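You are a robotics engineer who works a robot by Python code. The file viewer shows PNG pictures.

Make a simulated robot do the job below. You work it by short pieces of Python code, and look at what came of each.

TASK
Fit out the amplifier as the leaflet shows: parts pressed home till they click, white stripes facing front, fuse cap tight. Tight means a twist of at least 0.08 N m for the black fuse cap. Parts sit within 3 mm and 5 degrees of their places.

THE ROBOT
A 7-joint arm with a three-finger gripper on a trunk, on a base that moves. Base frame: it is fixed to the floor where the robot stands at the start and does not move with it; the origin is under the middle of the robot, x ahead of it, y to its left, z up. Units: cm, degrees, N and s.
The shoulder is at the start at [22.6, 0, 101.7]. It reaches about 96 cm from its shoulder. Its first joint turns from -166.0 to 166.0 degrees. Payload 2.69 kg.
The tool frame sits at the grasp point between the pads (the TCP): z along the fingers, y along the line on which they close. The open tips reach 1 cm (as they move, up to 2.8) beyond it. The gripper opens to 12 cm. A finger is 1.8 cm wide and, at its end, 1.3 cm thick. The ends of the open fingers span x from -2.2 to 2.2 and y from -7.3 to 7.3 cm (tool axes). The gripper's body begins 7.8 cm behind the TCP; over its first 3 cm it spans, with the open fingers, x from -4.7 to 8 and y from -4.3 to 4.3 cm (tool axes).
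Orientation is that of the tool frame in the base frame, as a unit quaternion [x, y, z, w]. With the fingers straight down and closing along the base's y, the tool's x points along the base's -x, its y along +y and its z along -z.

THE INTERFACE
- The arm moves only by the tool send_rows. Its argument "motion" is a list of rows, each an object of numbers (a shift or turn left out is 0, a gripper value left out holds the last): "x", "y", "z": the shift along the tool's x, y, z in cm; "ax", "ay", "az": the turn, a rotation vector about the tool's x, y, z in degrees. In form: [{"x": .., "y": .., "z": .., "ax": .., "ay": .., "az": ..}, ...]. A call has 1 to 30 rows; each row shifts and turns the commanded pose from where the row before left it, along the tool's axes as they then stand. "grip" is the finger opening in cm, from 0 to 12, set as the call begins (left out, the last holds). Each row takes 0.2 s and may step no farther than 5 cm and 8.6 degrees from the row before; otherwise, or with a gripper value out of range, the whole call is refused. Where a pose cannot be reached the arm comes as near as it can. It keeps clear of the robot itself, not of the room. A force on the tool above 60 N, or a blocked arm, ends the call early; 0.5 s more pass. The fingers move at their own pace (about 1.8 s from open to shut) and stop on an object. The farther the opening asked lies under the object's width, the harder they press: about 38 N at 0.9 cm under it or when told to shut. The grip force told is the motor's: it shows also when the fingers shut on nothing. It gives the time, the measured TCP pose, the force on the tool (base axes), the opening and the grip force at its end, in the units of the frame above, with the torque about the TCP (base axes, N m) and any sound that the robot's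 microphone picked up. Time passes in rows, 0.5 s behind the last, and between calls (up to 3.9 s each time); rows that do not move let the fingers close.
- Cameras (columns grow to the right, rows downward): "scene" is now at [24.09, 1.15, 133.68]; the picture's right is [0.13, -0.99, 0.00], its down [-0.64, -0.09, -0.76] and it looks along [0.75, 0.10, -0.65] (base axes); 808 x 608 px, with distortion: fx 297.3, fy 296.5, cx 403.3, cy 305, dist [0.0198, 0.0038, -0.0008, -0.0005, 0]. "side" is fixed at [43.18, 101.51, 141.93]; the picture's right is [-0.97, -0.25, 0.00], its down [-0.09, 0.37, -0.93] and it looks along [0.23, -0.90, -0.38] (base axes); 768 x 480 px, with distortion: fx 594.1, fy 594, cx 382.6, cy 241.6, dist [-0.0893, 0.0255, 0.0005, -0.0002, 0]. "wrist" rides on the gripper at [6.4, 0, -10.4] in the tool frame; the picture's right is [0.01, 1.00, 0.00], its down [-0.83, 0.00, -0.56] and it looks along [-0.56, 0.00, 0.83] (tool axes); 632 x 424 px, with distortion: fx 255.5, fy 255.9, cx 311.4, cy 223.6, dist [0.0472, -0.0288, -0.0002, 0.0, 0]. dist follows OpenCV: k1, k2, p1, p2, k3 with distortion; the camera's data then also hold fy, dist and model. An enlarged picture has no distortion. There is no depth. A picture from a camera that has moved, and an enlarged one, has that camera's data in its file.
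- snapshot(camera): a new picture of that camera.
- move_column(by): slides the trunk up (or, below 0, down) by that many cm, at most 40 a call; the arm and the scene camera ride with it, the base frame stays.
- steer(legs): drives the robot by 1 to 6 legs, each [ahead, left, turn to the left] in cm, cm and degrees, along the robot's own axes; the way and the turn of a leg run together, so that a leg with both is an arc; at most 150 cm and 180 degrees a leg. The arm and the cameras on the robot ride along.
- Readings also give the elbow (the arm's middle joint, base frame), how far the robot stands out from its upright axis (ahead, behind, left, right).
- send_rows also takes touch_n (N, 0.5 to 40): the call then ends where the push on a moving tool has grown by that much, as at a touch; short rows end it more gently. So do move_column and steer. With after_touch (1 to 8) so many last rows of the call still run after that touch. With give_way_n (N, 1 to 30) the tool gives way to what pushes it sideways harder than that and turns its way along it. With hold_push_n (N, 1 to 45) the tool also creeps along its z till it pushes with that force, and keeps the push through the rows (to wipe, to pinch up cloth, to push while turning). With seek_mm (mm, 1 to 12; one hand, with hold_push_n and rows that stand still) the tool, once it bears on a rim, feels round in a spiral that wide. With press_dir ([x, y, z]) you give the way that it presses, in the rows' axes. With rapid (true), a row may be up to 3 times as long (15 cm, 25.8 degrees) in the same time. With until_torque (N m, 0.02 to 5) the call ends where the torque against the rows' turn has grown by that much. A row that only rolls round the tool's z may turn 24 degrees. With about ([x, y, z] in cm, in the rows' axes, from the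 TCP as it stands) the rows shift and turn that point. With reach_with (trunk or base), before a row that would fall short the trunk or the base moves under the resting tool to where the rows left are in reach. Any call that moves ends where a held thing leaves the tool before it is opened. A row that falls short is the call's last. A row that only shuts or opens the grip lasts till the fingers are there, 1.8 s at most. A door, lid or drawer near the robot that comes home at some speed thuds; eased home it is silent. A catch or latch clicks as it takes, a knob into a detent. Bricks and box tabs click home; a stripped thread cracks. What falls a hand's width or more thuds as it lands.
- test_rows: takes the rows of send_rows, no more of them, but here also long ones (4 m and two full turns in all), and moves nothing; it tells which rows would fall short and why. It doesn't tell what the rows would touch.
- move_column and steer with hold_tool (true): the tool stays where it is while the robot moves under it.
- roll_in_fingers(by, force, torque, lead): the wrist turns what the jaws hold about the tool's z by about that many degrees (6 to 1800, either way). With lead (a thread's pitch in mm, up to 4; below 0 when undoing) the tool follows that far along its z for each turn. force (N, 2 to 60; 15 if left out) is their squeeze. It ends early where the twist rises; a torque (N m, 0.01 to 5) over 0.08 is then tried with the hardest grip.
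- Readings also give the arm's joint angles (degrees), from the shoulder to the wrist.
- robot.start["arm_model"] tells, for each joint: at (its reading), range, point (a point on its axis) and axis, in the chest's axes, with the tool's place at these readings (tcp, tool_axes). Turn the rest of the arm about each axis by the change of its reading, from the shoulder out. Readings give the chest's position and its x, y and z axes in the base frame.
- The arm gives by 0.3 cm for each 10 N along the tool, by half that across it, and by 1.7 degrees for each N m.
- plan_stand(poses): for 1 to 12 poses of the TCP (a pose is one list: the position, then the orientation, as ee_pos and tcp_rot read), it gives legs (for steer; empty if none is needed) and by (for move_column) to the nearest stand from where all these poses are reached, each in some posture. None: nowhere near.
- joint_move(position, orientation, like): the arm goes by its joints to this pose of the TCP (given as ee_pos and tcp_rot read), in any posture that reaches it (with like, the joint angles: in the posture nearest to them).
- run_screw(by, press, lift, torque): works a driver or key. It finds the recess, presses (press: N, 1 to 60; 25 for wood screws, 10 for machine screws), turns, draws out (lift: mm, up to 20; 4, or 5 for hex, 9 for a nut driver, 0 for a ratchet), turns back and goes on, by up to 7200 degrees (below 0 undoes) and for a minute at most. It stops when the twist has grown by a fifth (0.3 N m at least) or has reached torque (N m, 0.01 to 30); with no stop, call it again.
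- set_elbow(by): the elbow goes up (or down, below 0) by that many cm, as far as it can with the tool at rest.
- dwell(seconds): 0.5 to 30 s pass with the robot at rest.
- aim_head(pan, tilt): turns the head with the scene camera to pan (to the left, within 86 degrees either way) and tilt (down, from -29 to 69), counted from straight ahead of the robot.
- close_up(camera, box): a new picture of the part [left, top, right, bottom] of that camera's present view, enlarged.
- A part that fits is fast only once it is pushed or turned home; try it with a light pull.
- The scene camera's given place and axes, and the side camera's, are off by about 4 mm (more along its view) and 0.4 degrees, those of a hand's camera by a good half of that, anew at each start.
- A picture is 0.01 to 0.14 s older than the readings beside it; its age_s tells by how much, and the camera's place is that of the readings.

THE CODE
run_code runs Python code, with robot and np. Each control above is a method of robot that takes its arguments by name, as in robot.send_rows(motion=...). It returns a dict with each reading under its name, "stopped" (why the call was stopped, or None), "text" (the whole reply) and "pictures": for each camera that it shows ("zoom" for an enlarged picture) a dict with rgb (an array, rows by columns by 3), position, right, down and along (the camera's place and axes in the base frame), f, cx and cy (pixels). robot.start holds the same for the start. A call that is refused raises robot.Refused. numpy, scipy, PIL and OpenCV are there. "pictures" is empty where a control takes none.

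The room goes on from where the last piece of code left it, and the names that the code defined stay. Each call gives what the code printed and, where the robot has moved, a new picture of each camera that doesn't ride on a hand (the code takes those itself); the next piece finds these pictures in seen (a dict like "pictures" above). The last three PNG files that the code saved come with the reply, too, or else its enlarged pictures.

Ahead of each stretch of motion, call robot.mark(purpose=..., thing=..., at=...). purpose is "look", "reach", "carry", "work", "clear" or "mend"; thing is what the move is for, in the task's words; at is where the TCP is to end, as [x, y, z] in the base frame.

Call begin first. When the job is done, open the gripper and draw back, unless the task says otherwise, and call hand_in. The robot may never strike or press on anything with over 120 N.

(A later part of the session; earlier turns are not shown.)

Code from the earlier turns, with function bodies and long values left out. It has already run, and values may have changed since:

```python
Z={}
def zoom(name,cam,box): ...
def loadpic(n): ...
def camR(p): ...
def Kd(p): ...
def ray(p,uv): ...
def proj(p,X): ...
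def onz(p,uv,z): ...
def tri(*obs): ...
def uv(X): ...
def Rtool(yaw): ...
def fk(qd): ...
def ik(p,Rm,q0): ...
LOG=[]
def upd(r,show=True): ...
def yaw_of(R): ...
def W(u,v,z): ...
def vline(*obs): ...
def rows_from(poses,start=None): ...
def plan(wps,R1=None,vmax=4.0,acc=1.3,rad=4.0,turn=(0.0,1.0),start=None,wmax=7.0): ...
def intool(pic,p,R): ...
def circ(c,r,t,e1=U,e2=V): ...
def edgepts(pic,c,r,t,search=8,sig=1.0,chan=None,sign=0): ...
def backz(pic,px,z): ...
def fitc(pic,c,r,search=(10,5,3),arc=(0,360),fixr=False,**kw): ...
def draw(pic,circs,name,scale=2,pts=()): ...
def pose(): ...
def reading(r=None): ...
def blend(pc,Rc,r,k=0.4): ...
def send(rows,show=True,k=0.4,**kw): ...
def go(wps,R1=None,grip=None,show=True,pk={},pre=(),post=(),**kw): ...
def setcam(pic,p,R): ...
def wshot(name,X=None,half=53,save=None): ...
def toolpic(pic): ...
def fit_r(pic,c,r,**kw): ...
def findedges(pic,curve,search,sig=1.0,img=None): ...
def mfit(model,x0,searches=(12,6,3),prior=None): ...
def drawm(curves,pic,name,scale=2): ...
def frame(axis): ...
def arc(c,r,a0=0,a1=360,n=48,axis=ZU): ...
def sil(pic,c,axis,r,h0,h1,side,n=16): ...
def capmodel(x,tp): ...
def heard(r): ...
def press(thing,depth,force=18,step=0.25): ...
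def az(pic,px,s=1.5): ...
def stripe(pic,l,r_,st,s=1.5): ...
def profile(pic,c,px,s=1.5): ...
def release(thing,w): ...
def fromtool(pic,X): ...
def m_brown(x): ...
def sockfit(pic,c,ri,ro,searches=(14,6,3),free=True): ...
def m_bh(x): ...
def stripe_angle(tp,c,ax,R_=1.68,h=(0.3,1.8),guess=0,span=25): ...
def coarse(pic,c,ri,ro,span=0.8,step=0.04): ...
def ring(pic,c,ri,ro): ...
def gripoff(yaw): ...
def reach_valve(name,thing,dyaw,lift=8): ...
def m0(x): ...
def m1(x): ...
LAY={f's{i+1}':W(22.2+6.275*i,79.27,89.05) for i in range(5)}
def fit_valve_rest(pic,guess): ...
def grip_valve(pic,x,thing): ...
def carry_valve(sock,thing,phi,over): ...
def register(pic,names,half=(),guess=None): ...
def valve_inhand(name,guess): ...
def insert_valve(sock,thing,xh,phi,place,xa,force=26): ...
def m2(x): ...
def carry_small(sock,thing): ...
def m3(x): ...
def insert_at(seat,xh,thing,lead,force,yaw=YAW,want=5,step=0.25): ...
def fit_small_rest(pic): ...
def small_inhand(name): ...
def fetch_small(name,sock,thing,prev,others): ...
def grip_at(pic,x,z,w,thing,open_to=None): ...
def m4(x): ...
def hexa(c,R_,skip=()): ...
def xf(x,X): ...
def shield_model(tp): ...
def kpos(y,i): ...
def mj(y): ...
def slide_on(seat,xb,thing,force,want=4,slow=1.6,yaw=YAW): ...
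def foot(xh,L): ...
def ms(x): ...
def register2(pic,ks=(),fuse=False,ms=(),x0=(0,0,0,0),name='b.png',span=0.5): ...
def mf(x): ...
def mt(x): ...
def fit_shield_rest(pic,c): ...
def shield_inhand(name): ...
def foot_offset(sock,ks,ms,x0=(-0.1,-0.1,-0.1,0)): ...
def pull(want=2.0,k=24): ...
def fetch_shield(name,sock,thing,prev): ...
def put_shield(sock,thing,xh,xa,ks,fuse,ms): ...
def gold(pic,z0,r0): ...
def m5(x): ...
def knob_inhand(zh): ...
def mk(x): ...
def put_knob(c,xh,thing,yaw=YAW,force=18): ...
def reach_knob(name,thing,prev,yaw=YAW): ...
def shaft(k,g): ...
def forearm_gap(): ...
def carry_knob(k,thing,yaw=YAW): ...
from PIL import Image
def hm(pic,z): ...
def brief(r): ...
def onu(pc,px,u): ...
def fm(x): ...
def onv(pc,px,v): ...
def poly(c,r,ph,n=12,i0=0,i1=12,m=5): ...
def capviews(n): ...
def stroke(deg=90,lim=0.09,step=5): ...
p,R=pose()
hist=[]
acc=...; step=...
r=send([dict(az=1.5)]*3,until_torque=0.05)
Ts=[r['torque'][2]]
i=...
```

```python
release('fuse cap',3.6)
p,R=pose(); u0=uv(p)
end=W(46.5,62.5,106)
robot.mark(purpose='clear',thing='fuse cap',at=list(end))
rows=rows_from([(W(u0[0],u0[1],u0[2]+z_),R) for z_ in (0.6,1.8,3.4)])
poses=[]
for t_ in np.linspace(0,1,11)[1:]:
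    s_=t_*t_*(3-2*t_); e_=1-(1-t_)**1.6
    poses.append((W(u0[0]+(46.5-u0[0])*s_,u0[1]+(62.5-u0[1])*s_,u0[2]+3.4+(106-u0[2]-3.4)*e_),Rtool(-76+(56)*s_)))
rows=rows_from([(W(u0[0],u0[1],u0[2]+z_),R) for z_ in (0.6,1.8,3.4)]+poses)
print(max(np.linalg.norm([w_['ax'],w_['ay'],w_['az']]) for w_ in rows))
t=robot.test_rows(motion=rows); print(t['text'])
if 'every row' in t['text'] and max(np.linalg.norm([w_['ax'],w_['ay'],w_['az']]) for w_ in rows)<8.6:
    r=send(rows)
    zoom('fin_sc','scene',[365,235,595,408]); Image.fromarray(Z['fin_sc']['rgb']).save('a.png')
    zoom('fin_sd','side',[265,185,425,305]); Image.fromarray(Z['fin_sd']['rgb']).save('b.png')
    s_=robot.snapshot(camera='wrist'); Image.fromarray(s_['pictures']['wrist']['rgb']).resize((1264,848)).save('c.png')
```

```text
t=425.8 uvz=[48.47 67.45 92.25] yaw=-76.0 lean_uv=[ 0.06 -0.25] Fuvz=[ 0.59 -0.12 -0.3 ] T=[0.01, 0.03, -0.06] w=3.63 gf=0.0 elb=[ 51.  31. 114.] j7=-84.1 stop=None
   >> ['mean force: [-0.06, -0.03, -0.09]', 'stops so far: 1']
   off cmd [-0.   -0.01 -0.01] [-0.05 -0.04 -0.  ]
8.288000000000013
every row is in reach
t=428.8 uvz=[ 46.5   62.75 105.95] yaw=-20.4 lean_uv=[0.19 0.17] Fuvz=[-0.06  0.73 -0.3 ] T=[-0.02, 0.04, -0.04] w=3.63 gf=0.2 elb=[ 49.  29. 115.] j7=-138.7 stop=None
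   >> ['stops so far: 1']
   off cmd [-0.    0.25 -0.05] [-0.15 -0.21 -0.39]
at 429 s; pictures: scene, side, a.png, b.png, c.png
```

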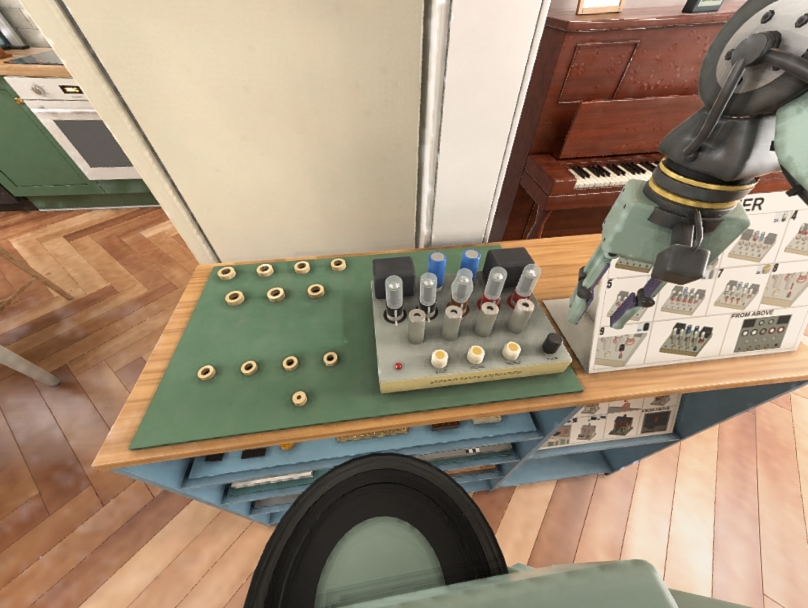

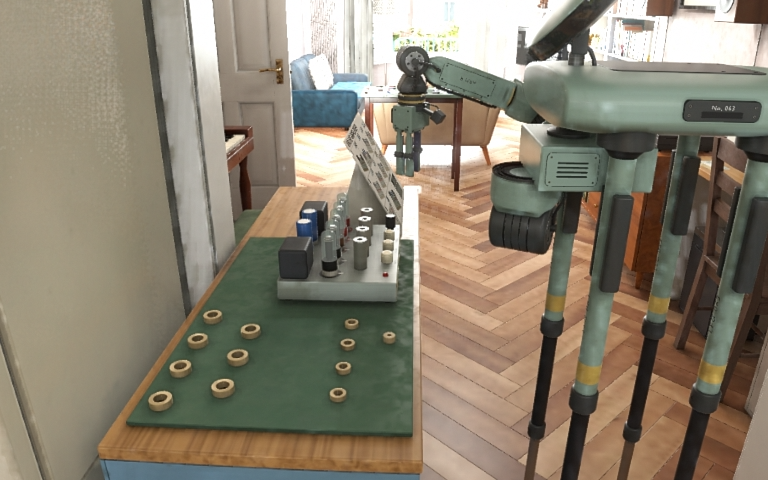

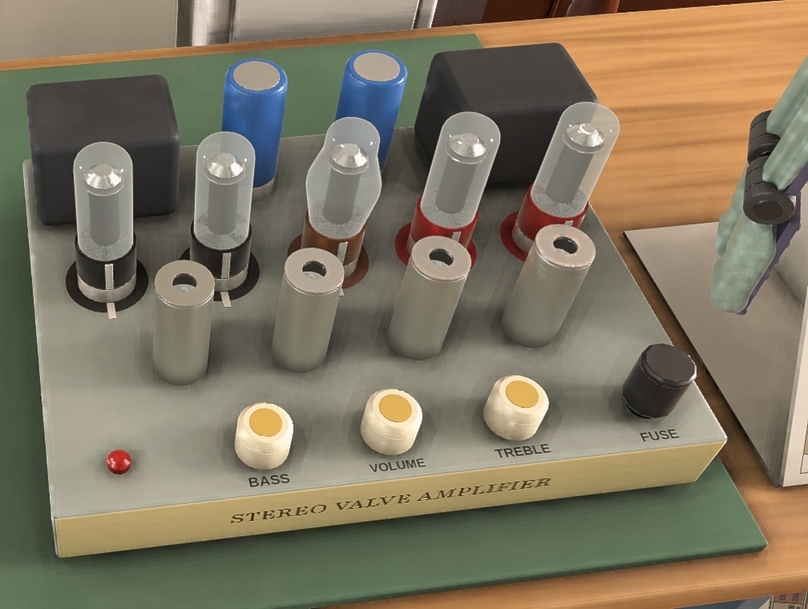

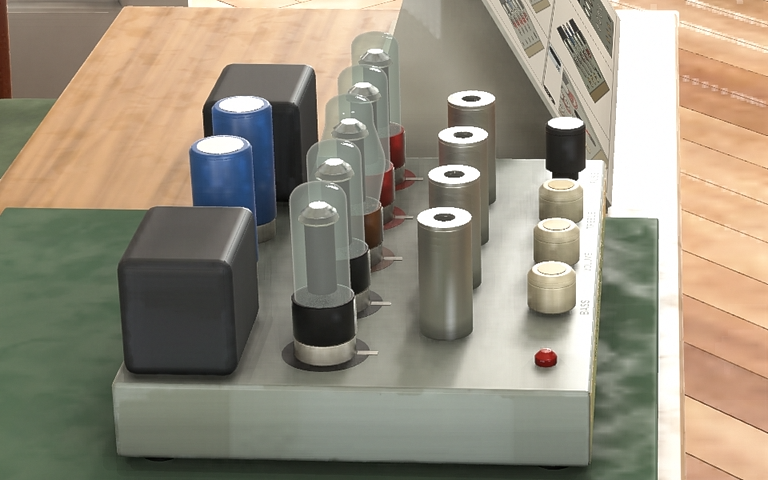

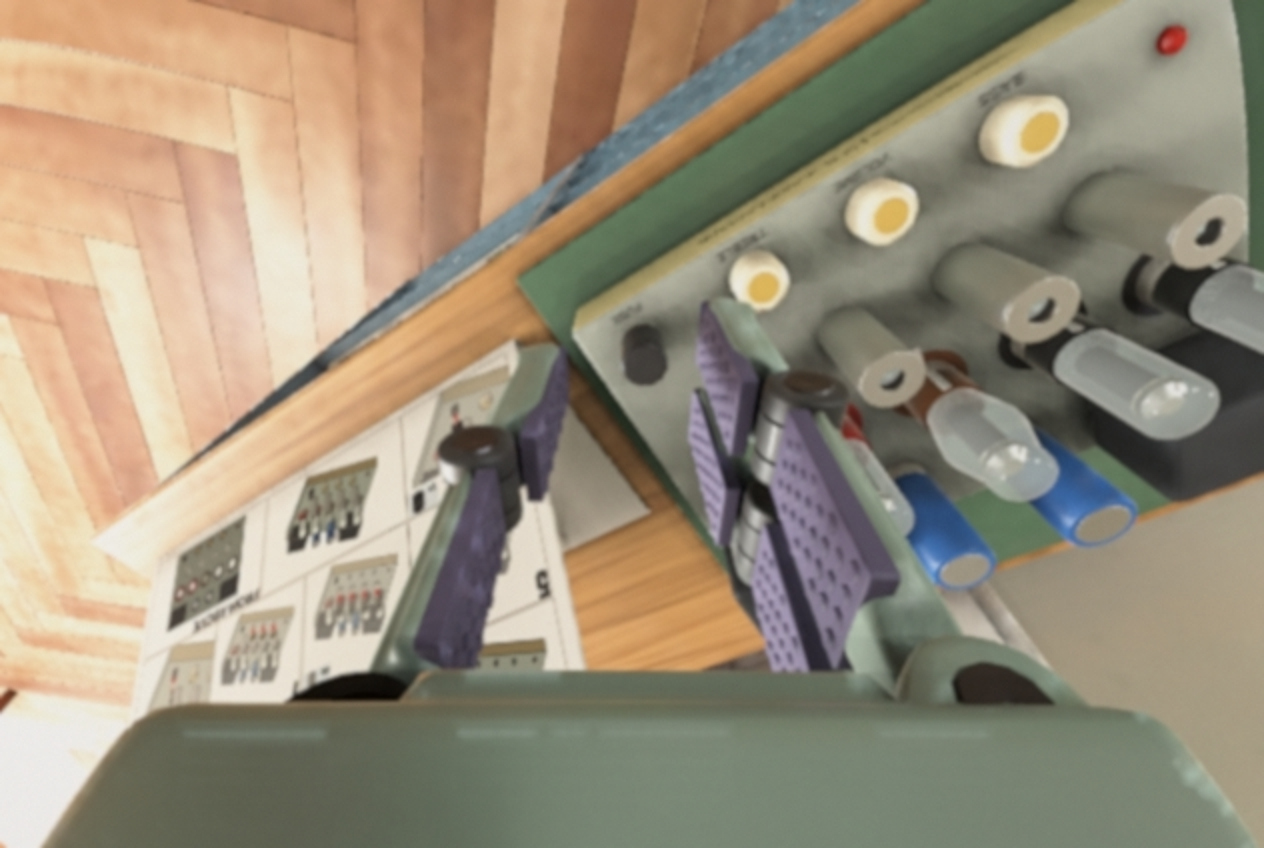

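```python
zoom('f_sd','side',[345,200,409,280]); sp=Z['f_sd']; Image.fromarray(sp['rgb']).save('a.png')
zoom('f_sc1','scene',[380,262,480,337]); Image.fromarray(Z['f_sc1']['rgb']).save('b.png')
zoom('f_sc2','scene',[455,255,555,330]); Image.fromarray(Z['f_sc2']['rgb']).save('c.png')
sp=Z['fin_sd']; sc=Z['fin_sc']
for nm,a_,b_ in [('can1',(445,216.5),(184,281)),('can2',(454,174),(314,268)),('can3',(463,135),(440,257)),('can4',(471,98.5),(565,245)),
                 ('k1',(552,268),(265,421)),('k2',(557,225),(396,407)),('k3',(561,185),(521,393)),('capL',(222,145),(256,75)),('capR',(242,105),(375,66))]:
    t=tri((sp,a_),(sc,b_)); print(nm,np.round(uv(t[0]),2),np.round(t[1][0],2))
print({k:np.round(v if abs(v[0])<60 and v[1]>0 else uv(v),2) for k,v in LAY.items()})
print([ (l['time_s'],heard(l)) for l in LOG if 'text' in l and heard(l)])
```

```text
can1 [25.18 73.22 94.47] 0.11
can2 [31.56 73.28 94.43] 0.12
can3 [37.86 73.26 94.4 ] 0.17
can4 [44.27 73.28 94.39] 0.2
k1 [28.32 67.64 90.27] 0.11
k2 [34.74 67.65 90.2 ] 0.12
k3 [41.   67.67 90.21] 0.14
capL [31.26 86.21 96.  ] 0.12
capR [38.07 86.23 95.94] 0.14
{'s1': array([22.2 , 79.27, 89.05]), 's2': array([28.48, 79.27, 89.05]), 's3': array([34.75, 79.27, 89.05]), 's4': array([41.03, 79.27, 89.05]), 's5': array([47.3 , 79.27, 89.05]), 'm1': array([25.33, 73.19, 89.05]), 'm2': array([31.61, 73.19, 89.05]), 'm3': array([37.88, 73.19, 89.05]), 'm4': array([44.16, 73.19, 89.05]), 'k1': array([28.47, 67.71, 88.2 ]), 'k2': array([34.75, 67.71, 88.2 ]), 'k3': array([41.03, 67.71, 88.2 ]), 'fuse': array([47.99, 67.72, 89.6 ])}
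[(19.2, ['heard: snap']), (35.4, ['heard: snap']), (53.5, ['heard: snap']), (70.9, ['heard: snap']), (89.2, ['heard: snap']), (104.6, ['heard: snap']), (121.3, ['heard: snap']), (136.5, ['heard: snap']), (151.4, ['heard: snap']), (166.3, ['heard: snap']), (181.5, ['heard: snap']), (202.3, ['heard: snap']), (218.9, ['heard: snap']), (240.6, ['heard: snap']), (241.5, ['heard: pop']), (246.1, ['heard: snap']), (247.1, ['heard: pop']), (253.2, ['heard: snap']), (254.2, ['heard: pop']), (255.8, ['heard: snap']), (274.2, ['heard: snap']), (289.7, ['heard: snap']), (305.6, ['heard: snap']), (323.6, ['heard: snap'])]
at 429 s; pictures: a.png, b.png, c.png
```

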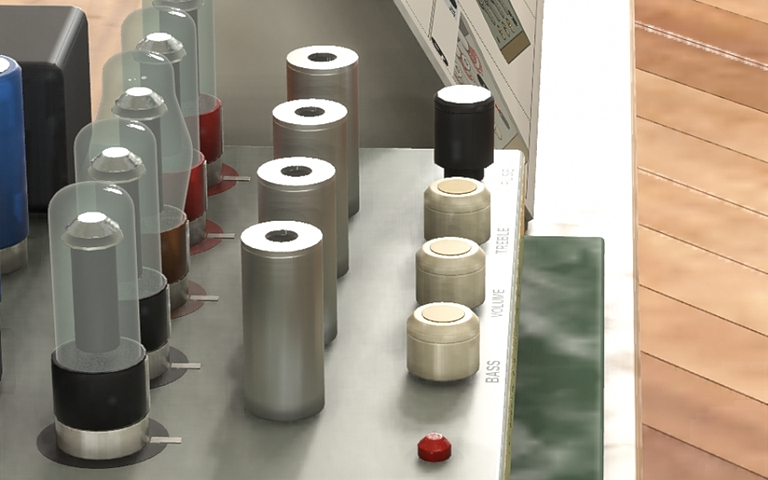

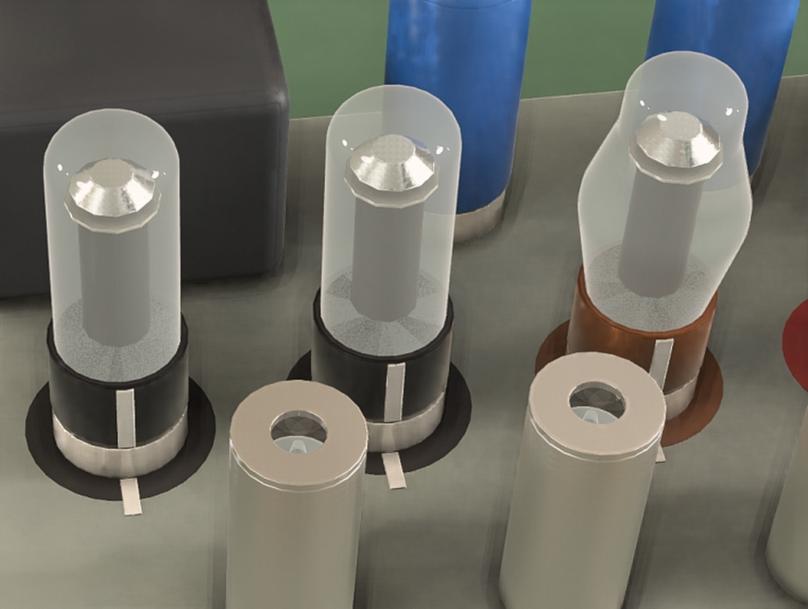

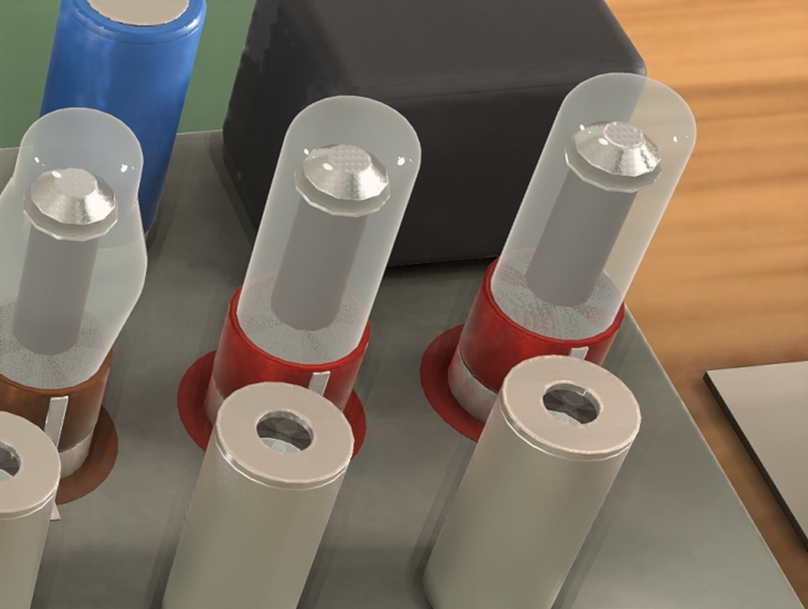

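Request:
hand_in()

```text
Handed in.
```

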